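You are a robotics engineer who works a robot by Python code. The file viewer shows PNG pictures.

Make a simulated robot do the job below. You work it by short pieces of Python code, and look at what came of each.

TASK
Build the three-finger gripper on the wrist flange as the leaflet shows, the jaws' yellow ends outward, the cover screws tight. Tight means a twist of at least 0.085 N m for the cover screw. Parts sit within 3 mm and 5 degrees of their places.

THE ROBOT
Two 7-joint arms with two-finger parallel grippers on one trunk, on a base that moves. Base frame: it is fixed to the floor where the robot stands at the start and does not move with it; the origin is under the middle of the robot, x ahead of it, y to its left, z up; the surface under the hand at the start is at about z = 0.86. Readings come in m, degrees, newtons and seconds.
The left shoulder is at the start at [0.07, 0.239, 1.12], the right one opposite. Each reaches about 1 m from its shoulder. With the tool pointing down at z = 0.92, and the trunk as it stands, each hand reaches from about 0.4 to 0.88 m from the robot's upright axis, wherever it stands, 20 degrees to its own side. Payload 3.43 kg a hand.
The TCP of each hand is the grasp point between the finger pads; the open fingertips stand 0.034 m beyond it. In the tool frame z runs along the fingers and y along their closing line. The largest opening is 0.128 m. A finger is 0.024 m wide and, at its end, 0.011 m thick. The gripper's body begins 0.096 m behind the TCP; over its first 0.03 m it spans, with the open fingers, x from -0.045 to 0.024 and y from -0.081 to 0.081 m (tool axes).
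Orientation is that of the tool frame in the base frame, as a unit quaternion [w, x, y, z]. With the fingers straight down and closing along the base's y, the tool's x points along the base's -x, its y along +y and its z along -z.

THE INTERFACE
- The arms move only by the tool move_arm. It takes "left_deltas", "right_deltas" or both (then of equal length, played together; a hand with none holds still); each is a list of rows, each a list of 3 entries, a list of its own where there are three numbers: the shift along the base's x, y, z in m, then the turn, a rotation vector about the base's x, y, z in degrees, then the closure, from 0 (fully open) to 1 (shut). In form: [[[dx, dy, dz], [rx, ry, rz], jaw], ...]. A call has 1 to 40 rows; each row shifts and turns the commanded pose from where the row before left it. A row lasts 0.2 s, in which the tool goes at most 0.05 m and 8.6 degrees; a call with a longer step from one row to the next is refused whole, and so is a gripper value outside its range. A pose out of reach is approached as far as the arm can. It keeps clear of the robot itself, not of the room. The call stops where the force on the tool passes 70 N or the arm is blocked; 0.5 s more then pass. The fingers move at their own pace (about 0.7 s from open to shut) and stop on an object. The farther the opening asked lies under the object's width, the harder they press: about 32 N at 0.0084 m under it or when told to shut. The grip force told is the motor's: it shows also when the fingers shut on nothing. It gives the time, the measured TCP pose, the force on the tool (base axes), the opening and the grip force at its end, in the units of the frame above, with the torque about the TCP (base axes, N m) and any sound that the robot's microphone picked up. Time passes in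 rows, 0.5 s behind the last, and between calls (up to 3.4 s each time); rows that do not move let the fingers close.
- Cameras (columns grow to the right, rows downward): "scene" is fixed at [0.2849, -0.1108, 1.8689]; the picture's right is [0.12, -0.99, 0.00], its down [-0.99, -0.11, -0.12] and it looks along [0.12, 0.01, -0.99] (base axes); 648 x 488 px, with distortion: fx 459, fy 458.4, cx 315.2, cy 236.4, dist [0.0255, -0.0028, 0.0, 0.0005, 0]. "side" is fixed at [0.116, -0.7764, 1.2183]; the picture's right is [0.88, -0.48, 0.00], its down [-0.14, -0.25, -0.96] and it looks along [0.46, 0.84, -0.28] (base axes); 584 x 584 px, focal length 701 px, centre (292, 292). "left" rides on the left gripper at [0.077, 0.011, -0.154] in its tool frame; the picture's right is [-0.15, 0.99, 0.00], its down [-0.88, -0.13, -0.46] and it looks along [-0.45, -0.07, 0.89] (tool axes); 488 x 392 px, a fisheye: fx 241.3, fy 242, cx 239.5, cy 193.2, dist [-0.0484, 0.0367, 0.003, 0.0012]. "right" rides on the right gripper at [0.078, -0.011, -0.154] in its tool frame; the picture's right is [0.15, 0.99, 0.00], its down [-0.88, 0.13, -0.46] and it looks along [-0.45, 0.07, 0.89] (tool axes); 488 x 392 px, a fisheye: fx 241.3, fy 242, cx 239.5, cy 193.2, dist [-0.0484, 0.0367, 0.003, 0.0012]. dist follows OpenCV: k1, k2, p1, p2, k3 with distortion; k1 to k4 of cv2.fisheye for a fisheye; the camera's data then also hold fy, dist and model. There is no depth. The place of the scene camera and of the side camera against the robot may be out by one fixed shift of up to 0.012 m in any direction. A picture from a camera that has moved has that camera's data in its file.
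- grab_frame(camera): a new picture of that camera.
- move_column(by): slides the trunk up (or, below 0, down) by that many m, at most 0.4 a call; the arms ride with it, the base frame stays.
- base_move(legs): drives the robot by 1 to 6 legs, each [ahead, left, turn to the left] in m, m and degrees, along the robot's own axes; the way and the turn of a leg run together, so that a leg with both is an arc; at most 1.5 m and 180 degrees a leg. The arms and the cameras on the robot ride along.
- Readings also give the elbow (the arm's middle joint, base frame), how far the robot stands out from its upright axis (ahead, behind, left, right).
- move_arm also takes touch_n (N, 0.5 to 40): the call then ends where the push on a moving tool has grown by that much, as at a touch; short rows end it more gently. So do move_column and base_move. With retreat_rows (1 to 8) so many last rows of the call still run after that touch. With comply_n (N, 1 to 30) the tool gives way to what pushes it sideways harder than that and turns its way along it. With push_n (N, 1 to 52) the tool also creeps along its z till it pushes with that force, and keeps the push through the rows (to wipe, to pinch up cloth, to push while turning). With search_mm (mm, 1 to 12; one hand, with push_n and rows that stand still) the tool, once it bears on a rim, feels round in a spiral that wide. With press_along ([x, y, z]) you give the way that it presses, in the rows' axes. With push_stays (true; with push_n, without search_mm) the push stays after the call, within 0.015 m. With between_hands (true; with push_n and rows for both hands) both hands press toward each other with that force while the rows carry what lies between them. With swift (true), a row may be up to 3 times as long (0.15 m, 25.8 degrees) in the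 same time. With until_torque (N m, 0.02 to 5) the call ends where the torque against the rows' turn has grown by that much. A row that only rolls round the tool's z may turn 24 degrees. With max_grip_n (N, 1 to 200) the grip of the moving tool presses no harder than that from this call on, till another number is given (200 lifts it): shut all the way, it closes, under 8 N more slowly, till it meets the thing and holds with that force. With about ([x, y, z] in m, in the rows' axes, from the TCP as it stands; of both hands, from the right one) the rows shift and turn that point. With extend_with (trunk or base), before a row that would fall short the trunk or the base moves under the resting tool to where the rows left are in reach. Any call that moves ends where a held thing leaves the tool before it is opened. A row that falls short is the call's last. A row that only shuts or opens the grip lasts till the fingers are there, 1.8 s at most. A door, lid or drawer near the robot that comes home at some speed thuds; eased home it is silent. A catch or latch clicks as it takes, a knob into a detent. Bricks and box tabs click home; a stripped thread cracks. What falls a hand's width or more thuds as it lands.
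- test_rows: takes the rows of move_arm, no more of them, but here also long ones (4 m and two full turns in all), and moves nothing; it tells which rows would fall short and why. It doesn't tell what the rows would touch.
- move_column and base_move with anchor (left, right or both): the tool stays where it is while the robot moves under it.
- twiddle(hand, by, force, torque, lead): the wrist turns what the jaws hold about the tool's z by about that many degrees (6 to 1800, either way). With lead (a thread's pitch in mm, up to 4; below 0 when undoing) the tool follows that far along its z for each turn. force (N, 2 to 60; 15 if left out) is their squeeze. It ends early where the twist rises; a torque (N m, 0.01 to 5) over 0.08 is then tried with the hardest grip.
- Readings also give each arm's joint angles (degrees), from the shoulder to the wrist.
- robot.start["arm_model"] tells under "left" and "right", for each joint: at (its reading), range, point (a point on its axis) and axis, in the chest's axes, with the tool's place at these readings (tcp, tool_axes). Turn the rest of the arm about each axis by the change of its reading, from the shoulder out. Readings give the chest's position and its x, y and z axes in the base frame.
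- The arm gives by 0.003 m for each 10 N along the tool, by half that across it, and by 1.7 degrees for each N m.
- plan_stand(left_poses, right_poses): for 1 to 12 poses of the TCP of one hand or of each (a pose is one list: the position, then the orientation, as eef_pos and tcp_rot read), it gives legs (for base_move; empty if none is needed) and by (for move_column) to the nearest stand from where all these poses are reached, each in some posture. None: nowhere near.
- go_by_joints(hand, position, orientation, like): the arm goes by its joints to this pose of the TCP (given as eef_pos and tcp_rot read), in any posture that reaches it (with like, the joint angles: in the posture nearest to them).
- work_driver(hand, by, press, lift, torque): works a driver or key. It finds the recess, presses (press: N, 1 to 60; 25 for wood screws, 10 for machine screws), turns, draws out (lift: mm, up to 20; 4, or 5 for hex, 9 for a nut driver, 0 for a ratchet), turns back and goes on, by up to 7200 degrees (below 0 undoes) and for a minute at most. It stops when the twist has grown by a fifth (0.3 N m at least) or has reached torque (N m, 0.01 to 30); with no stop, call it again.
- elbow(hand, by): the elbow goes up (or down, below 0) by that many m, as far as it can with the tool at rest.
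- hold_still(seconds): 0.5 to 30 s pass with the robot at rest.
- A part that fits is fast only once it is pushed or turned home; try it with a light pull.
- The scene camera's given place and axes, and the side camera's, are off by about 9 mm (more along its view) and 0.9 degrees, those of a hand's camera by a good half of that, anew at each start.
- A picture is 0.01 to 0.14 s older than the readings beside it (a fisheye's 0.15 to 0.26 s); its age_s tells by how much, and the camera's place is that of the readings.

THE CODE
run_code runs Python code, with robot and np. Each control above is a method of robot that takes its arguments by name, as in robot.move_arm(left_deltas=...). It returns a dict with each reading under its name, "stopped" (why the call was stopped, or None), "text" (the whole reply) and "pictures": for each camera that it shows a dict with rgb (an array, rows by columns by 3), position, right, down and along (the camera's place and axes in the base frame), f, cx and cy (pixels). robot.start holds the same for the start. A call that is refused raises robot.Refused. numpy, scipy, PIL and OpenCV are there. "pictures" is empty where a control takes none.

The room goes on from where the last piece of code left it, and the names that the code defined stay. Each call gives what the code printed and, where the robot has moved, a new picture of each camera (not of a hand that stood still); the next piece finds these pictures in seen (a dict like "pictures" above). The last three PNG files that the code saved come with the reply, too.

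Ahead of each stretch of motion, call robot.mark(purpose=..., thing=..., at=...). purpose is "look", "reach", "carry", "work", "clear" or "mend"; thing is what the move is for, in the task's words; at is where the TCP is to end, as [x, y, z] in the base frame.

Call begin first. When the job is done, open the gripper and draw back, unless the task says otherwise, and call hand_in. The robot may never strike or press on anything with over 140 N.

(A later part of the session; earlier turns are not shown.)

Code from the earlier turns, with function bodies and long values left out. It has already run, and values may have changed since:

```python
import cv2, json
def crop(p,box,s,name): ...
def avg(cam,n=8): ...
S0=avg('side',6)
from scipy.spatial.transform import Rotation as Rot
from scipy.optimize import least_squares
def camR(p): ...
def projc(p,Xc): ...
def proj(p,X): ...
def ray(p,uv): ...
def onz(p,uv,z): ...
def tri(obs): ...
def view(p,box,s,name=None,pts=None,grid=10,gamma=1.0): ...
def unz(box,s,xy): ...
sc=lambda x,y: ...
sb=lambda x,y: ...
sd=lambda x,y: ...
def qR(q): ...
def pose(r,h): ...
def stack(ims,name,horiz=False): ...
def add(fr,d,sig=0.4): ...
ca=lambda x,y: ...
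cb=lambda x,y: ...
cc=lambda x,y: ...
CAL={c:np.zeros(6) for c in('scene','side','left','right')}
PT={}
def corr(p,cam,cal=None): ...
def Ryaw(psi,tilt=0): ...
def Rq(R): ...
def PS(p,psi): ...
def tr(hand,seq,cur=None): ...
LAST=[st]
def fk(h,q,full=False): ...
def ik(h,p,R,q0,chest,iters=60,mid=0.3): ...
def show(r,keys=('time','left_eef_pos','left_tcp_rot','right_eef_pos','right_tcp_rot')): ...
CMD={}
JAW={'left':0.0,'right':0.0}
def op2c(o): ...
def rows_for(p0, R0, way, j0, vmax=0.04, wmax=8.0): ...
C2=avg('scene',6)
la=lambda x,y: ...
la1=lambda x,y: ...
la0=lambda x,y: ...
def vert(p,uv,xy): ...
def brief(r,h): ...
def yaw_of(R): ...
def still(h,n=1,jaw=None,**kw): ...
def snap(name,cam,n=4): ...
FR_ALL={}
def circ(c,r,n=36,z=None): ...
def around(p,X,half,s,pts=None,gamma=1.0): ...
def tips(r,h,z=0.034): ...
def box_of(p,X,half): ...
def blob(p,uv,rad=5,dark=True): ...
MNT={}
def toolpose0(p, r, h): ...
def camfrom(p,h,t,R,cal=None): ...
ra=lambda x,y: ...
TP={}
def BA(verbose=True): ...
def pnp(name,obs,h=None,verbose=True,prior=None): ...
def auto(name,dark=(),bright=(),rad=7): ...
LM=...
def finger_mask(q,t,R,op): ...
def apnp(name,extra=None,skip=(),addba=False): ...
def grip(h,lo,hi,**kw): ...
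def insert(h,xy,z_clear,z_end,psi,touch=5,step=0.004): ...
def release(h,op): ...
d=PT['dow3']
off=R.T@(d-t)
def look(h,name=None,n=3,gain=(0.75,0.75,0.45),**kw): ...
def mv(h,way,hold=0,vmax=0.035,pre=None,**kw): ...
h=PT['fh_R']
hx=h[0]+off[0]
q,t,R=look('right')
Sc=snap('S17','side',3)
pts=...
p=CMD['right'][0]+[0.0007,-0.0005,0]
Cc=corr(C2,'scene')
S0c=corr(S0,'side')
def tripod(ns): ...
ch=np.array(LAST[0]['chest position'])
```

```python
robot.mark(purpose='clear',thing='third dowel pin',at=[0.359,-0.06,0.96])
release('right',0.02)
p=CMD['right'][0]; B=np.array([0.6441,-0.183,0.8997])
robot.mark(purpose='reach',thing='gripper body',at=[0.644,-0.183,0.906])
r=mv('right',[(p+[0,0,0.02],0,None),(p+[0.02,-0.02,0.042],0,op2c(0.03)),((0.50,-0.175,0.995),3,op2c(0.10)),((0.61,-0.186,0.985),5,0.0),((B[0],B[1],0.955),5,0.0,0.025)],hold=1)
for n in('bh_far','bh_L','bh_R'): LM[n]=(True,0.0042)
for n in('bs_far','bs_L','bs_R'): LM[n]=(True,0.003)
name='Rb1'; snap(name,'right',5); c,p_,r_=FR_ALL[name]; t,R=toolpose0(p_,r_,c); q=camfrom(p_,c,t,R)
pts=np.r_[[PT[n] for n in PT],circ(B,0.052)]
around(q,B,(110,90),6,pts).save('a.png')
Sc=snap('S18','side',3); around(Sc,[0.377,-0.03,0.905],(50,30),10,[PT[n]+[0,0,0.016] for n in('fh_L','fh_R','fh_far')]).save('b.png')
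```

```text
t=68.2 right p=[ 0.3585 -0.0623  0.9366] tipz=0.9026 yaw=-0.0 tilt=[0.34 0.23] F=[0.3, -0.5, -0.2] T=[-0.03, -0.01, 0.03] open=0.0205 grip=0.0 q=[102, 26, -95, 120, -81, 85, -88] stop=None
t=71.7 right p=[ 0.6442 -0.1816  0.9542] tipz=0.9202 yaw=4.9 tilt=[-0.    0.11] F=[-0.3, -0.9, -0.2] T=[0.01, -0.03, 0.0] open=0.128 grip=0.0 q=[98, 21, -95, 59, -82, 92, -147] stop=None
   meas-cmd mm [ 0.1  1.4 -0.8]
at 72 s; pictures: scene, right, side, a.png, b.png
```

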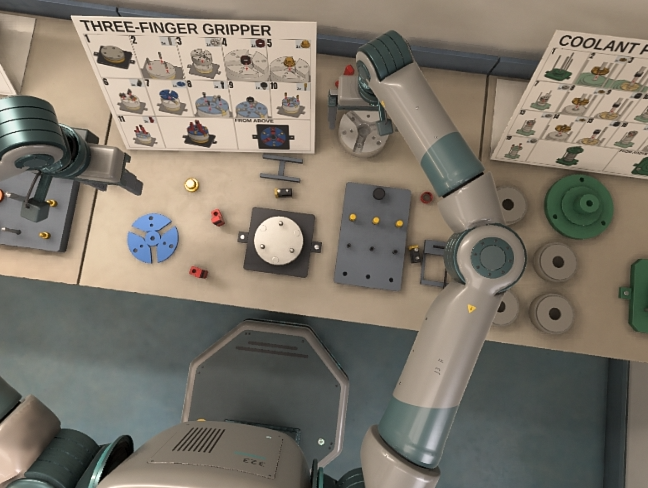

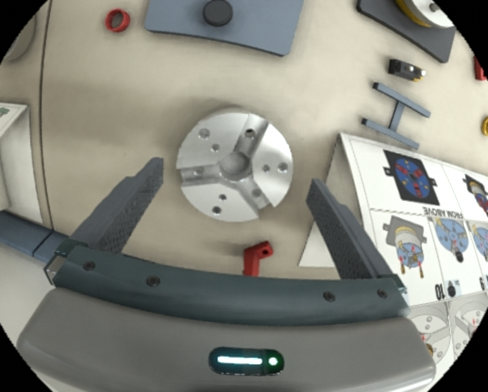

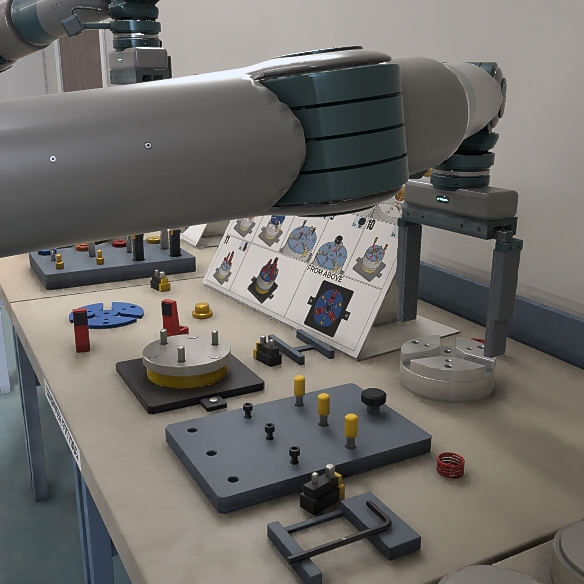

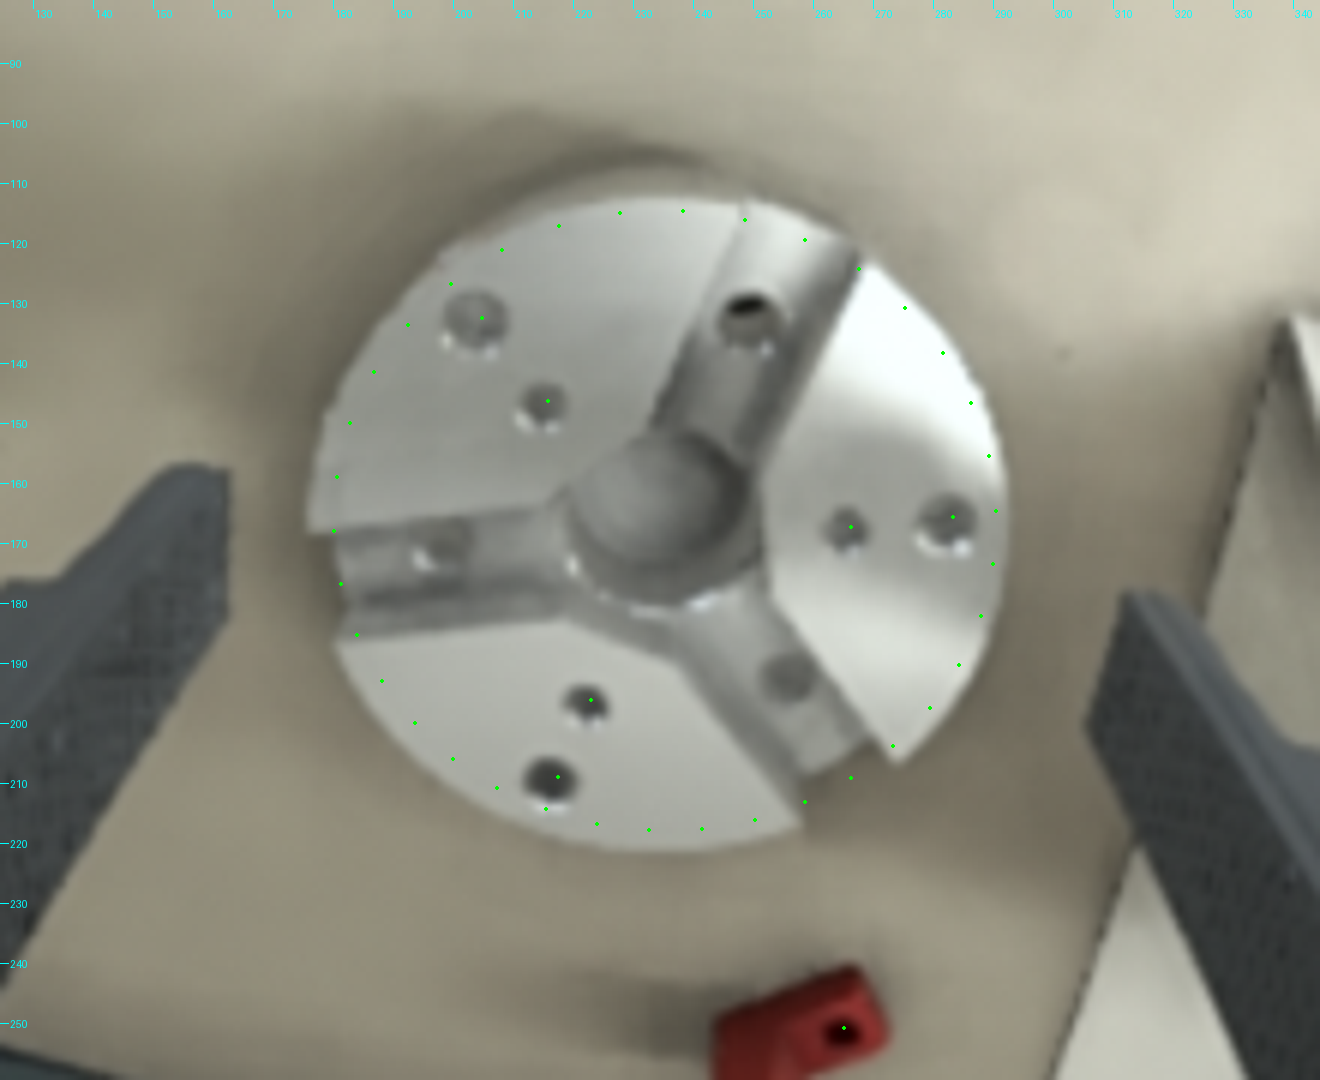

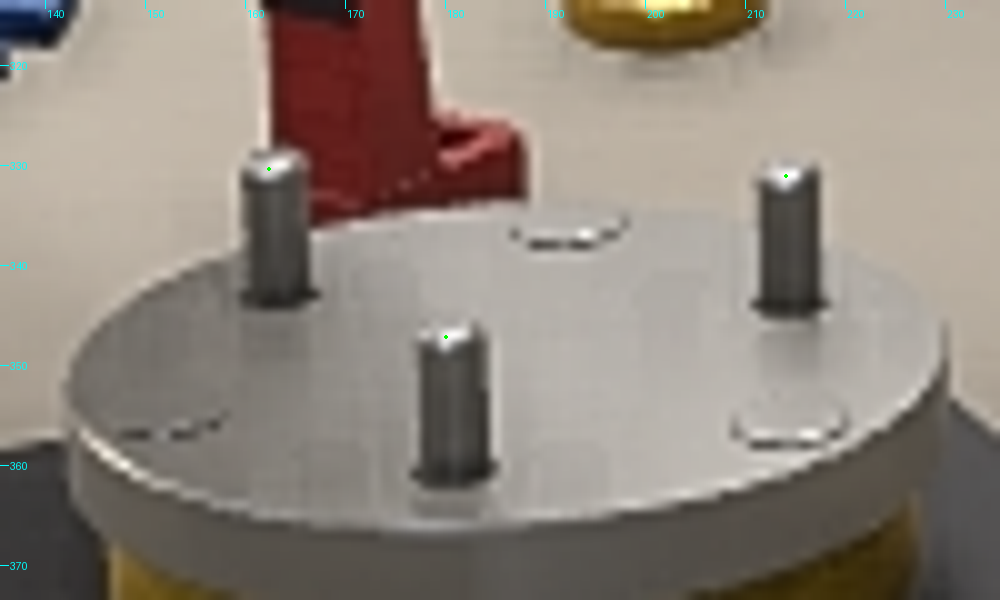

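```python
from scipy.ndimage import map_coordinates, gaussian_filter
def arc(c,r,a0,a1,n,z=0):
    a=np.radians(np.linspace(a0,a1,n)); return np.c_[c[0]+r*np.cos(a),c[1]+r*np.sin(a),np.full(n,z)], np.c_[-np.sin(a),np.cos(a),np.zeros(n)]
def seg(a,b,n):
    a=np.array(a,float);b=np.array(b,float); s=np.linspace(0,1,n)[:,None]; return a+(b-a)*s, np.tile((b-a)/np.linalg.norm(b-a),(n,1))
def Rz(a): return Rot.from_euler('z',a,degrees=True).as_matrix()
def cat(L): return np.concatenate([l[0] for l in L]),np.concatenate([l[1] for l in L])
def rotm(m,a): return m[0]@Rz(a).T,m[1]@Rz(a).T
def find_edges(q,X,T,rng=3.0,mask=None):
    img=gaussian_filter(q['rgb'].astype(float),(0.5,0.5,0))
    uv=proj(q,X); tv=proj(q,X+T*1e-4)-uv; tv/=np.linalg.norm(tv,axis=1)[:,None]+1e-12; nv=np.c_[-tv[:,1],tv[:,0]]
    s=np.arange(-rng-0.5,rng+0.51,0.25); P_=uv[:,None]+nv[:,None]*s[None,:,None]
    prof=np.stack([np.mean([map_coordinates(img[...,c],[P_[...,1]+k*tv[:,None,1],P_[...,0]+k*tv[:,None,0]],order=3 if False else 1,mode='nearest') for k in(-1,0,1)],0) for c in range(3)],-1)
    g=np.linalg.norm(prof[:,4:]-prof[:,:-4],axis=2); s2=s[2:-2]
    k=g.argmax(1); gm=g.max(1); ok=(k>0)&(k<len(s2)-1)&(gm>6)
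    w=np.clip(g-0.7*gm[:,None],0,None)*(np.abs(s2[None]-s2[k][:,None])<1.6); off=(w*s2).sum(1)/(w.sum(1)+1e-9)
    if mask is not None:
        ui=np.clip(np.round(uv).astype(int),0,[mask.shape[1]-1,mask.shape[0]-1]); ok&=mask[ui[:,1],ui[:,0]]==0
    return uv+nv*off[:,None],nv,ok,gm
def fit_edges(qs,model,x0,sig,rngs=(3,2,1.5),masks=None,verbose=True):
    if isinstance(qs,dict): qs=[qs]; masks=[masks]
    masks=masks or [None]*len(qs)
    x0=np.array(x0,float); sig=np.array(sig,float); x=x0.copy()
    for rg_ in rngs:
        X,T=model(x); E=[find_edges(q,X,T,rg_,m) for q,m in zip(qs,masks)]
        def res(y):
            X,_=model(x0+y*sig)
            return np.concatenate([(((proj(q,X)-e)*n).sum(1)*np.minimum(g/20,1))[ok]/0.3 for q,(e,n,ok,g) in zip(qs,E)]+[y])
        s=least_squares(res,(x-x0)/sig,loss='cauchy',diff_step=1e-3); x=x0+s.x*sig
    if verbose: print('fit',np.round(x,4),'n',sum(e[2].sum() for e in E),'med res px',round(float(np.median(np.abs(s.fun[:-len(x)]))*0.3),2))
    return x
def place(m,x,y,z,a):
    X,T=rotm(m,a); return X+[x,y,z],T
def body_local(Rb=0.055,w=0.009,holes=True):
    L=[]
    for a in(0,120,240):
        L+=[rotm(arc((0,0),Rb,13,107,24),a),rotm(seg((0.021,w,0),(0.052,w,0),10),a),rotm(seg((0.021,-w,0),(0.052,-w,0),10),a)]
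    return cat(L)
x=fit_edges(q,lambda x:place(body_local(x[4],x[5]),*x[:4]),[B[0]+0.0004,B[1]-0.001,0.8997,49.5,0.055,0.009],[.003,.003,.0003,3,.001,.001]); xb=x
X,_=place(body_local(x[4],x[5]),*x[:4]); 
H=lambda r,a,z: np.array([x[0]+r*np.cos(np.radians(x[3]+a)),x[1]+r*np.sin(np.radians(x[3]+a)),z])
pts=np.r_[X,[H(r_,a,x[2]) for r_ in(0.029,0.045) for a in(60,180,300)],[H(0.036,a,x[2]-0.012) for a in(0,120,240)],circ((x[0],x[1],x[2]-0.012),0.015,20)]
around(q,B,(70,70),8,pts).save('a.png'); print(t,R.T@(np.r_[x[:3]]-t))
```

```text
fit [ 0.6454 -0.1838  0.8997 49.5053  0.0551  0.0097] n 130 med res px 0.11
[ 0.6443 -0.1817  0.9535] [-0.0011 -0.0023  0.0538]
at 72 s; pictures: a.png
```

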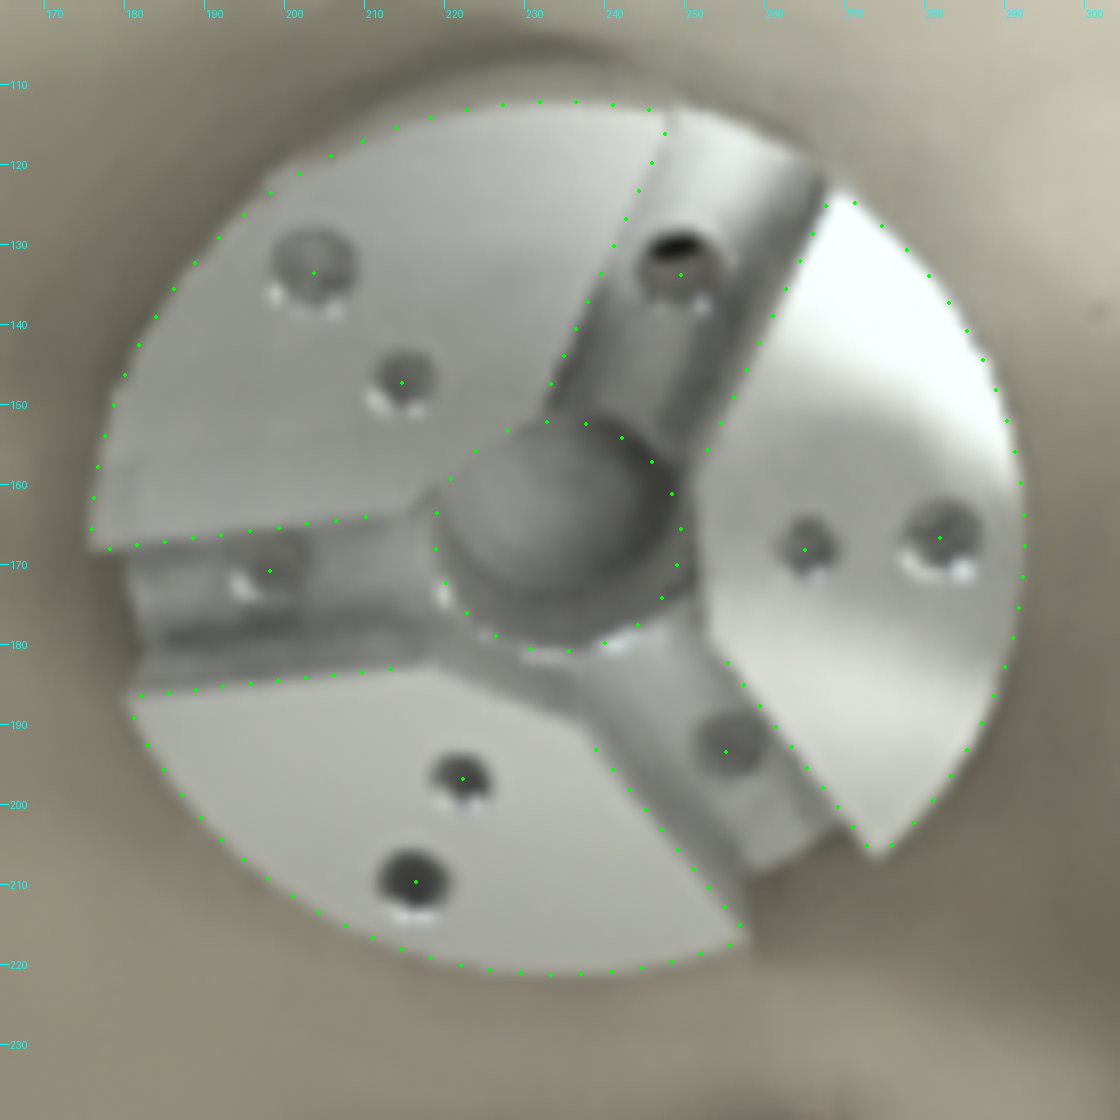

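```python
CMD['right'][0]+=np.array([.75,.75,.45])*(t-CMD['right'][0])
r=mv('right',[((xb[0],xb[1],0.94),5,None),((xb[0],xb[1],0.907),5,None,0.017)])
r=grip('right',0.104,0.112)
def hand(name,h='right',n=4):
    snap(name,h,n); c,p_,r_=FR_ALL[name]; t,R=toolpose0(p_,r_,c); q=camfrom(p_,c,t,R); q['hand']=h; return q,t,R
q,t,R=hand('Rb2'); m=finger_mask(q,t,R,r['right_opening'])
x=fit_edges(q,lambda x:place(body_local(0.055,0.0097),*x[:4]),[t[0],t[1],0.8997,49.5],[.003,.003,.002,3],masks=m)
body_in=(R.T@(x[:3]-t),x[3]-yaw_of(R)); print(t,body_in)
around(q,x[:3],(85,75),7,place(body_local(0.055,0.0097),*x[:4])[0]).save('a.png')
```

```text
t=72.7 right p=[ 0.6441 -0.1847  0.9045] tipz=0.8705 yaw=4.9 tilt=[-0.    0.11] F=[0.1, 0.1, -0.4] T=[0.0, -0.02, 0.01] open=0.128 grip=0.1 q=[95, 22, -96, 60, -84, 89, -147] stop=None
   meas-cmd mm [-1.3 -0.9 -2.5]
t=73.6 right p=[ 0.6443 -0.1842  0.9045] tipz=0.8705 yaw=4.9 tilt=[-0.    0.11] F=[-0.1, -2.7, -0.2] T=[0.33, -0.07, 0.0] open=0.1096 grip=31.9 q=[95, 22, -96, 60, -84, 89, -147] stop=None
fit [ 0.6449 -0.1841  0.8982 49.4788] n 110 med res px 0.12
[ 0.6455 -0.1844  0.9051] (array([0.0005, 0.0003, 0.0069]), np.float64(44.50119719069174))
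at 74 s; pictures: scene, right, side, a.png
```

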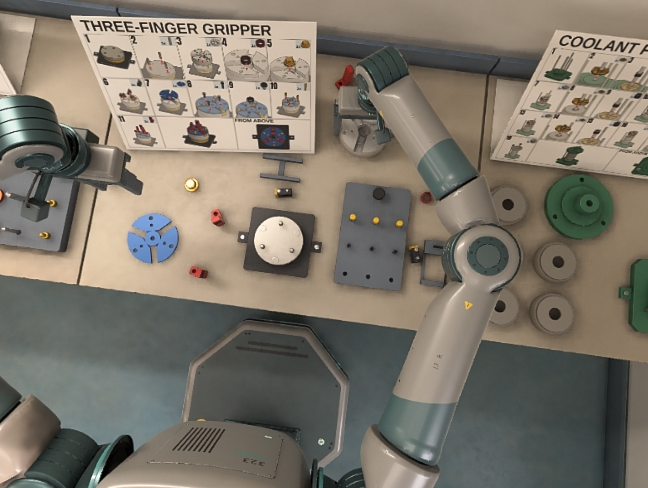

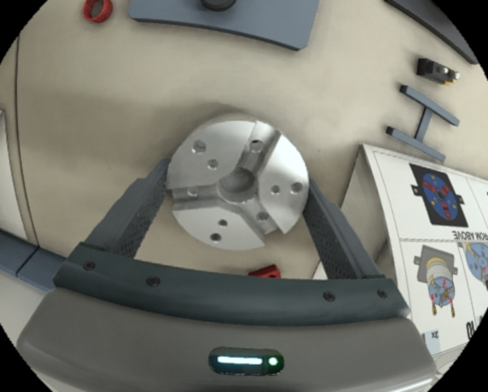

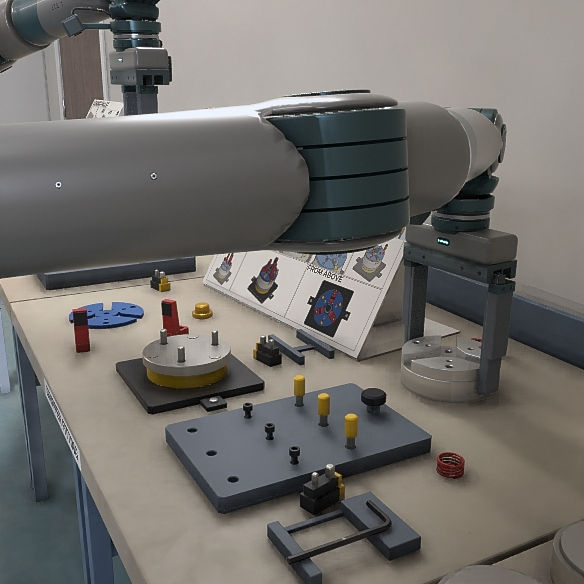

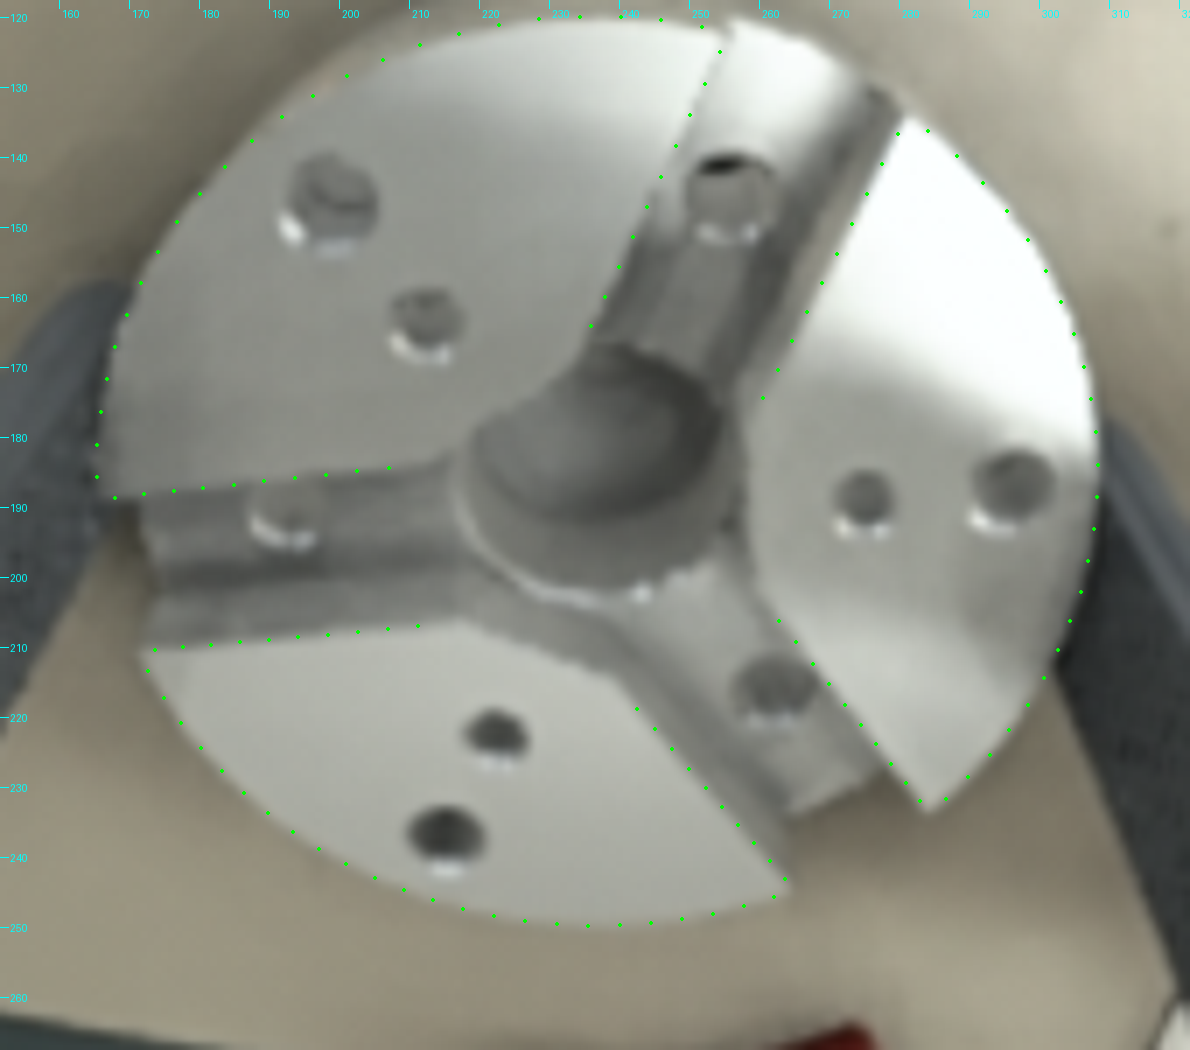

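```python
for n in('bh_far','bh_L','bh_R','bs_far','bs_L','bs_R'): del LM[n]
FC=np.array([0.3771,-0.0294,0.899]); FA=-0.55
psi=FA-body_in[1]
tg=FC-Ryaw(psi)@np.array([body_in[0][0],body_in[0][1],0])
robot.mark(purpose='carry',thing='gripper body onto the dowel pins of the wrist flange',at=[float(tg[0]),float(tg[1]),0.9435])
p=CMD['right'][0]=np.array([0.645,-0.184,0.906])
r=mv('right',[(p+[0,0,0.02],5,None,0.015),(p+[-0.015,0,0.06],3,None),((0.56,-0.175,0.99),-8,None),((0.46,-0.12,0.99),-28,None),((tg[0]+0.015,tg[1]-0.018,0.985),psi+3,None),((tg[0],tg[1]-0.001,0.968),psi,None,0.015)],hold=1)
q,t,R=look('right',n=4,skip=[]); m=finger_mask(q,t,R,r['right_opening'])
c0=t+R@body_in[0]
x=fit_edges(q,lambda x:place(body_local(0.055,0.0097),*x[:4]),[c0[0],c0[1],c0[2],yaw_of(R)+44.5],[.003,.003,.002,3],masks=m); print('body-flange',x[:3]-FC,x[3]-FA,'in tool',R.T@(x[:3]-t))
Sc=snap('S19','side',3)
view(q,(60,40,420,290),4,'a.png',pts=proj(q,np.r_[place(body_local(0.055,0.0097),*x[:4])[0],[PT[n] for n in LM]]))
around(Sc,FC+[0,0,0.025],(65,50),9,np.r_[circ(x[:3],0.055),circ(x[:3]-[0,0,0.038],0.055),circ(FC,0.052)]).save('b.png')
```

```text
t=77.4 right p=[ 0.3785 -0.0317  0.9681] tipz=0.9341 yaw=-45.0 tilt=[-0.21  0.09] F=[0.8, -0.5, -9.1] T=[-0.01, -0.02, 0.0] open=0.1096 grip=32.3 q=[106, 22, -96, 113, -76, 84, -45] stop=None
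   meas-cmd mm [ 1.2 -0.7  0.1]
Rt77.4 true tcp [ 0.3781 -0.0317  0.9682] yaw -45.14 vs cmd mm [ 0.8 -0.7  0.2] res {'tabL': [-0.2, 0.2], 'cover': [0.1, -0.2], 'cv_far': [-0.2, -0.1], 'cv_R': [0.2, 0.2]}
Traceback (most recent call last):
  File "code44", line 9, in <module>
    q,t,R=look('right',n=4,skip=[]); m=finger_mask(q,t,R,r['right_opening'])
                                       ~~~~~~~~~~~^^^^^^^^^^^^^^^^^^^^^^^^^^
  File "code29", line 9, in finger_mask
    poly=np.array([[0,230],[70,238],[150,258],[240,268],[330,272],[400,270],[488,270],[488,392],[0,392]]) if q['hand']=='right' else np.array([[0,260],[60,256],[150,258],[240,254],[330,238],[420,220],[488,215],[488,392],[0,392]])
                                                                                                             ~^^^^^^^^
KeyError: 'hand'
at 77 s; pictures: scene, right, side
```

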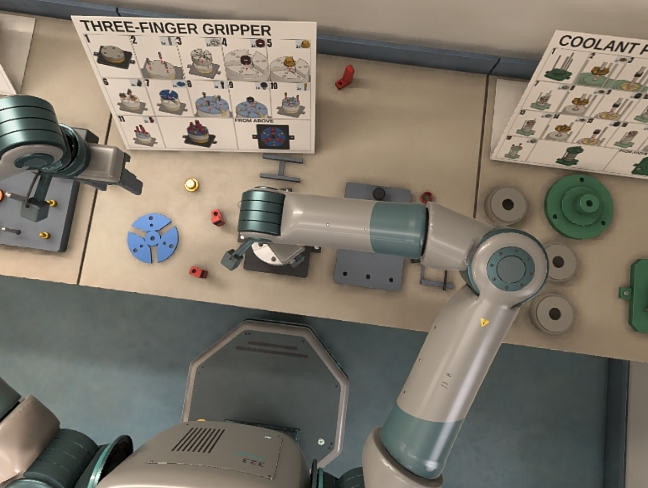

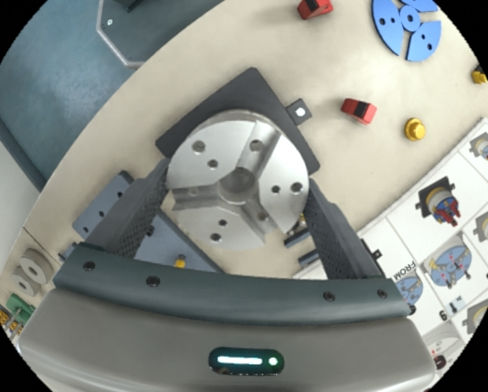

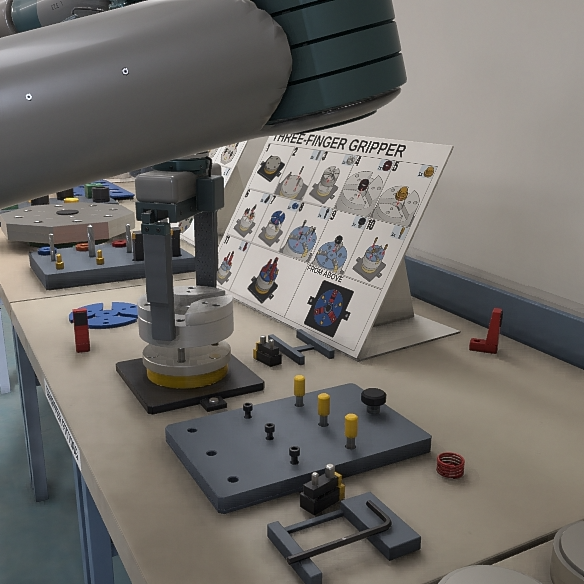

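```python
_cf=camfrom
def camfrom(p,h,t,R,cal=None):
    c=CAL[h] if cal is None else cal
    q=dict(p); R0=R@MNT[h][1]; q['position']=t+R@MNT[h][0]+R0@c[:3]
    q['right'],q['down'],q['along']=(R0@Rot.from_rotvec(c[3:]).as_matrix()).T; q['hand']=h; return q
def qof(name):
    c,p,r=FR_ALL[name]
    if c in MNT:
        t,R=TP.get((r['time'],c)) or toolpose0(p,r,c); return camfrom(p,c,t,R),t,R
    return corr(p,c),None,None
q,t,R=qof('Rt77.4'); m=finger_mask(q,t,R,r['right_opening'])
c0=t+R@body_in[0]
x=fit_edges(q,lambda x:place(body_local(0.055,0.0097),*x[:4]),[c0[0],c0[1],c0[2],yaw_of(R)+44.5],[.003,.003,.002,3],masks=m); print('body-flange',x[:3]-FC,x[3]-FA,'in tool',R.T@(x[:3]-t)); xb=x
Sc=snap('S19','side',3)
# the flange's rim and base plate from earlier pictures
fs=['Rt43.8','Rt52.4','Rt54.1','R6','R7','Rt65.0']; Q=[qof(f) for f in fs]; M=[finger_mask(a,b,c,FR_ALL[f][2]['right_opening']) for (a,b,c),f in zip(Q,fs)]
M=[cv2.dilate(m_,np.ones((5,5),np.uint8)) for m_ in M]
xf=fit_edges([a[0] for a in Q],lambda x:arc(x[:2],x[3],0,355,72,x[2]),[*FC,0.052],[.002,.002,.0002,.002],masks=M)
def sq_local(a,b,n=14):
    return cat([seg((a,-b+.008,0),(a,b-.008,0),n),seg((-a,-b+.008,0),(-a,b-.008,0),n),seg((-a+.008,b,0),(a-.008,b,0),n),seg((-a+.008,-b,0),(a-.008,-b,0),n)])
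X=sq_local(0.068,0.068)[0]@Rz(FA).T+[FC[0],FC[1],0.8685]
view(Q[1][0],(140,30,350,220),5,'c.png',pts=proj(Q[1][0],np.r_[X,circ(xf[:3],xf[3])]))
view(q,(130,40,340,270),5,'a.png',pts=proj(q,np.r_[place(body_local(0.055,0.0097),*xb[:4])[0],[PT[n] for n in LM],X,circ(xf[:3],xf[3])]))
around(Sc,FC+[0,0,0.025],(65,50),9,np.r_[circ(xb[:3],0.055),circ(xb[:3]-[0,0,0.038],0.055),circ(FC,xf[3])]).save('b.png')
```

```text
fit [ 0.3778 -0.0311  0.9615 -0.6004] n 99 med res px 0.15
body-flange [ 0.0007 -0.0017  0.0625] -0.05043315510318658 in tool [0.0006 0.0003 0.0067]
fit [ 0.3775 -0.0295  0.8987  0.0518] n 291 med res px 0.12
at 77 s; pictures: c.png, a.png, b.png
```

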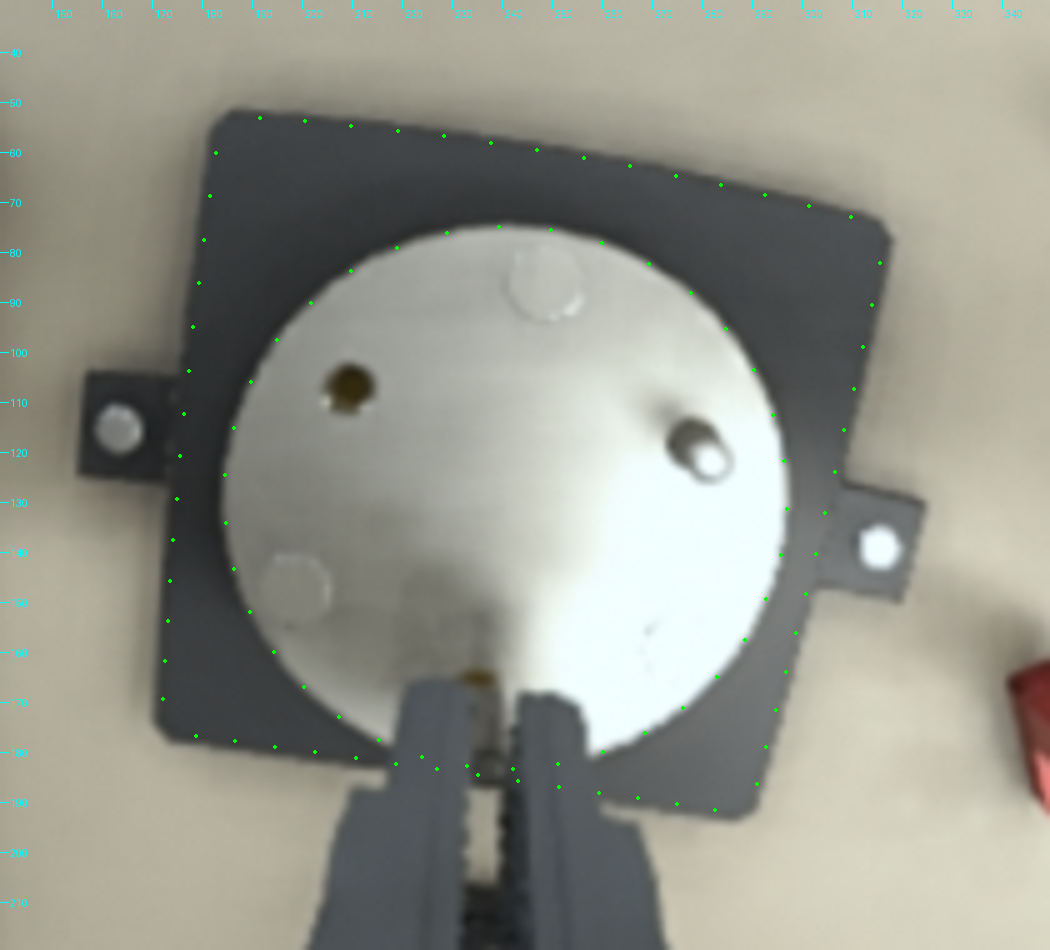

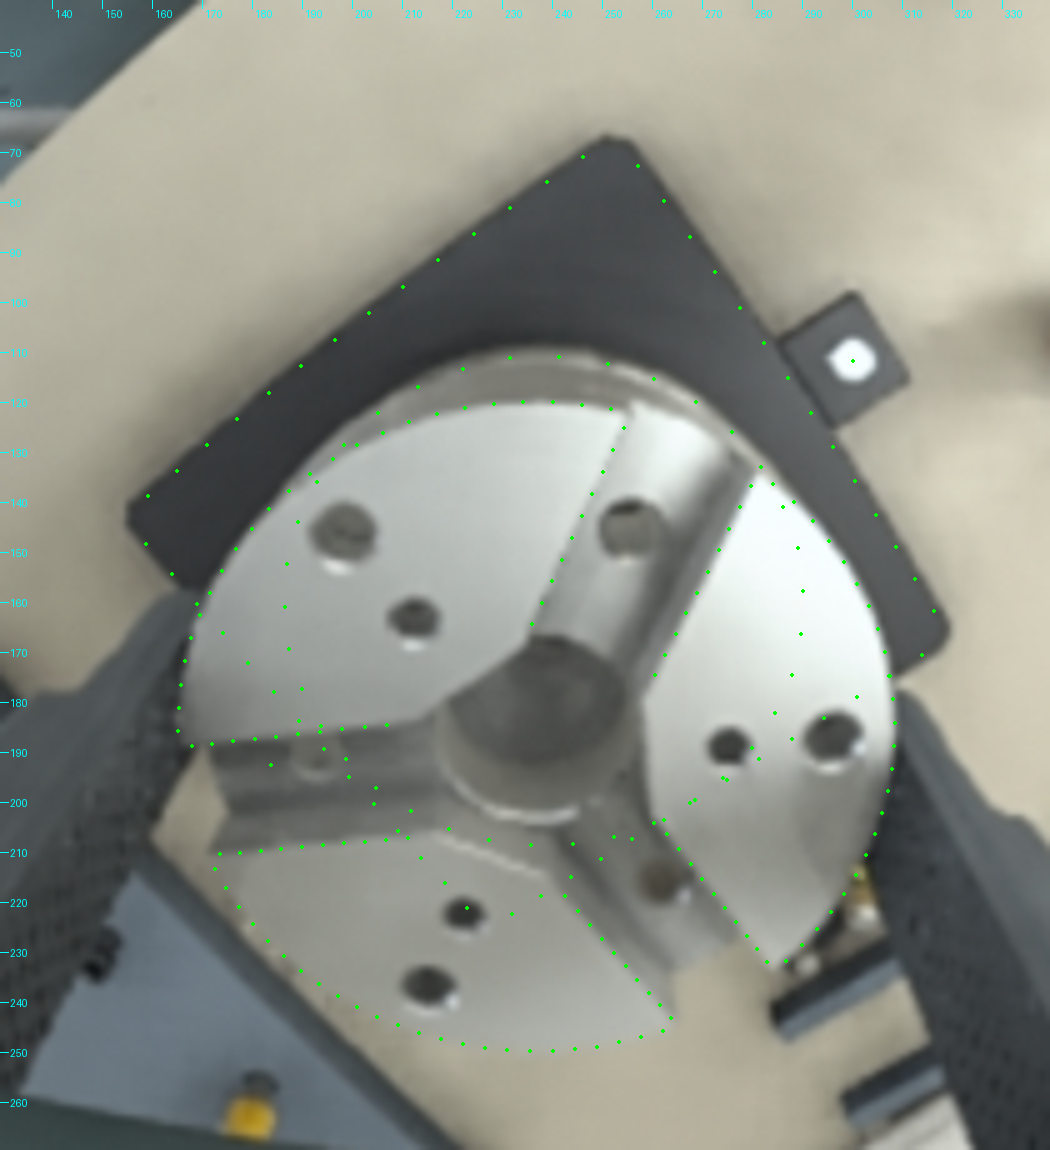

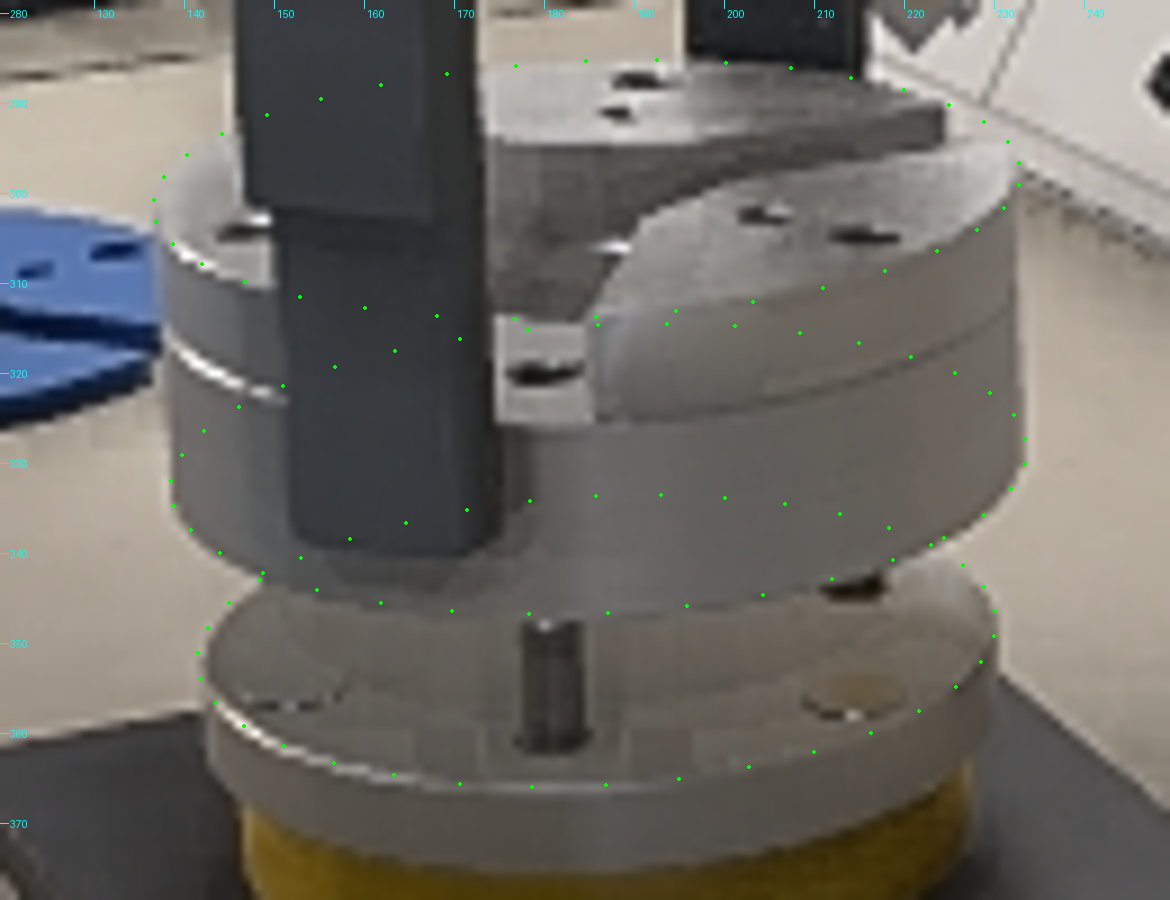

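```python
def plate_local(a=0.07):
    L=[seg((a,-a+.008,0),(a,a-.008,0),16),seg((-a,-a+.008,0),(-a,a-.008,0),16)]
    for sy in(-1,1):
        for sx in(-1,1): L.append(seg((sx*0.017,sy*a,0),(sx*(a-.008),sy*a,0),7))
    return cat(L)
xp=fit_edges([a[0] for a in Q],lambda x:place(plate_local(x[4]),*x[:4]),[FC[0],FC[1],0.8687,FA,0.07],[.002,.002,.001,1,.001],masks=M)
def occl(q,cyls):
    m=np.zeros((392,488),np.uint8)
    for c,r_,z0,z1 in cyls:
        P_=np.r_[circ((c[0],c[1],z0),r_),circ((c[0],c[1],z1),r_)]
        cv2.fillConvexPoly(m,cv2.convexHull(np.round(proj(q,P_)).astype(np.int32)),1)
    return m
def static_edges(q):
    # silhouette edges of the base plate: the lower edge where the side shows
    X,T=place(plate_local(xp[4]),*xp[:4]); n=X-[xp[0],xp[1],xp[2]]; n=n-T*(n*T).sum(1)[:,None]
    vis=((q['position']-X)*n).sum(1)>0; X=X.copy(); X[vis,2]=0.8615
    return X,T
def epnp(name,cyls=(),extra=None,usepts=True,verbose=True,skip=()):
    c,p,r=FR_ALL[name]; t0,R0=toolpose0(p,r,c)
    q,t,R=qof(name); m=cv2.dilate(finger_mask(q,t,R,r[c+'_opening'])|occl(q,[(FC,0.055,0.86,0.90)]+list(cyls)),np.ones((7,7),np.uint8))
    o={}
    for n,(dark,rad) in LM.items():
        uv=proj(q,PT[n])[0]; rr=int(round(rad*241/np.linalg.norm(PT[n]-q['position'])*1.25+2))
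        if n in skip or not(12<uv[0]<475 and 12<uv[1]<380) or m[int(uv[1])-rr//2:int(uv[1])+rr//2+1,int(uv[0])-rr//2:int(uv[0])+rr//2+1].any(): continue
        b=blob(p,uv,rr,dark)
        if np.isfinite(b).all() and np.linalg.norm(b-uv)<3: o[n]=b
    XP=np.array([PT[n] for n in o]).reshape(-1,3); UV=np.array(list(o.values())).reshape(-1,2); x=np.zeros(6)
    for rg_ in(3,1.5):
        X,T=static_edges(q)
        if extra is not None: X,T=cat([(X,T),extra])
        e,nv,ok,g=find_edges(q,X,T,rg_,m)
        if extra is not None:
            e2,_,ok2,_=find_edges(q,*extra,rg_,cv2.dilate(finger_mask(q,t,R,r[c+'_opening']),np.ones((5,5),np.uint8))); ok[-len(ok2):]=ok2
        def res(x):
            qq=camfrom(p,c,t0+x[:3]*7e-4,Rot.from_rotvec(x[3:]*1e-3).as_matrix()@R0)
            return np.r_[(((proj(qq,X)-e)*nv).sum(1))[ok]/0.5,((proj(qq,XP)-UV)/0.35).ravel() if len(o) else [],x]
        s=least_squares(res,x,loss='cauchy',f_scale=1.5,diff_step=1e-3); x=s.x
        t=t0+x[:3]*7e-4; R=Rot.from_rotvec(x[3:]*1e-3).as_matrix()@R0; q=camfrom(p,c,t,R)
    TP[(r['time'],c)]=(t,R)
    if verbose: print(name,'tcp',t,'yaw',round(yaw_of(R),2),'vs reading',np.round((t-t0)*1e3,1),'vs cmd',np.round((t-CMD[c][0])*1e3,1),'edges',ok.sum(),'pts',len(o),'med',round(float(np.median(np.abs(s.fun[:-6])))*0.5,2))
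    return q,t,R
q,t,R=epnp('Rt77.4',[(xb,0.055,xb[2]-0.038,xb[2])])
x=fit_edges(q,lambda x:place(body_local(0.055,0.0097),*x[:4]),xb,[.003,.003,.002,3],masks=m); print('body-flange',x[:3]-FC,x[3]-FA); xb=x
print('side fit:'); xs=fit_edges(Sc,lambda x:cat([seg((x[0]+s*0.055*0.944,x[1]-s*0.055*0.33,0.926),(x[0]+s*0.055*0.944,x[1]-s*0.055*0.33,0.956),12) for s in(-1,1)]),xb[:2],[.002,.002]); print((xs-xb[:2])@[0.944,-0.33])
```

```text
fit [ 0.3778 -0.0294  0.8669 -0.6161  0.0705] n 275 med res px 0.11
Rt77.4 tcp [ 0.378  -0.0315  0.9683] yaw -45.13 vs reading [-0.  -0.4  0.3] vs cmd [0.2 0.  0.2] edges 32 pts 4 med 0.08
fit [ 0.3778 -0.0309  0.9616 -0.5967] n 99 med res px 0.15
body-flange [ 0.0007 -0.0015  0.0626] -0.04672411561044276
side fit:
fit [ 0.3789 -0.0274] n 23 med res px 0.12
-7.499933290902233e-05
at 77 s; pictures: none, as the robot has not moved
```

```python
FC=np.array([0.3774,-0.0294,0.899])
p=CMD['right'][0]+[-0.0003,0.0013,0]
r=insert('right',p[:2],0.964,0.936,psi,touch=14,step=0.003)
```

```text
t=80.2 right p=[ 0.3786 -0.0304  0.9469] tipz=0.9129 yaw=-45.0 tilt=[ 0.11 -0.04] F=[0.5, 0.2, -6.3] T=[0.05, 0.0, -0.04] open=0.1096 grip=32.3 q=[104, 22, -97, 114, -79, 83, -44] stop=stopped in row 11 (right hand): the force on the tool changed by as much as was asked; the commanded pose now lies on the row's line, as far along as the tool got
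   stopped in row 11 (right hand): the force on the tool changed by as much as was asked; the commanded pose now lies on the row's line, as far along as the tool got
   meas-cmd mm [ 1.  -0.2 10.9]
at 80 s; pictures: scene, right, side
```

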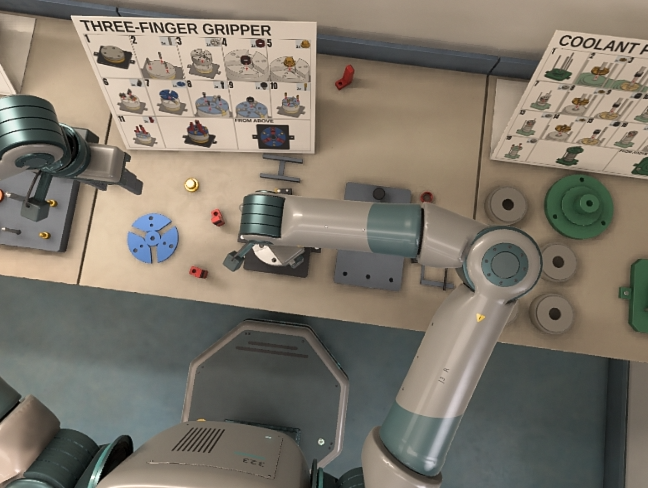

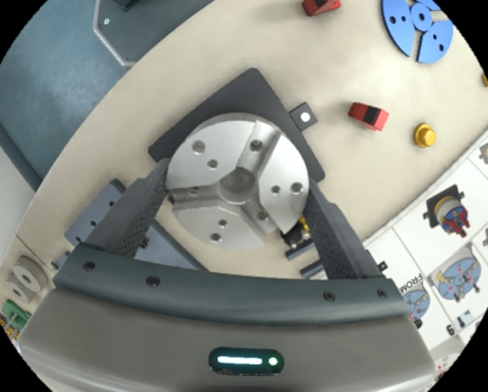

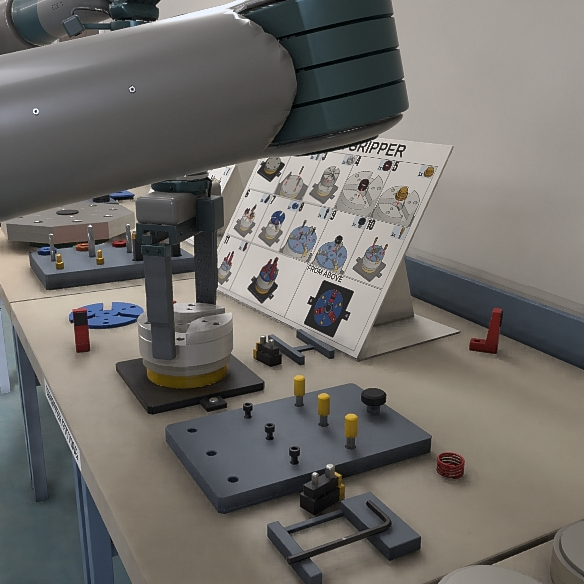

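```python
Sa=snap('S20','side',3)
robot.mark(purpose='work',thing='press the gripper body home on the wrist flange',at=[0.3776,-0.03,0.9437])
r=still('right',6,push_n=22)
Sb=snap('S21','side',3)
stack([around(S_,FC+[0,0,0.015],(60,35),8,np.r_[circ(FC+[0,0,0.038],0.055),circ(FC,0.055)]) for S_ in(Sa,Sb)],'a.png')
```

```text
t=81.5 right p=[ 0.3786 -0.03    0.9466] tipz=0.9126 yaw=-45.0 tilt=[-0.15 -0.06] F=[0.1, -2.0, 13.8] T=[0.48, -0.24, -0.01] open=0.1096 grip=31.5 q=[104, 21, -97, 114, -79, 84, -44] stop=None
at 82 s; pictures: scene, side, a.png
```

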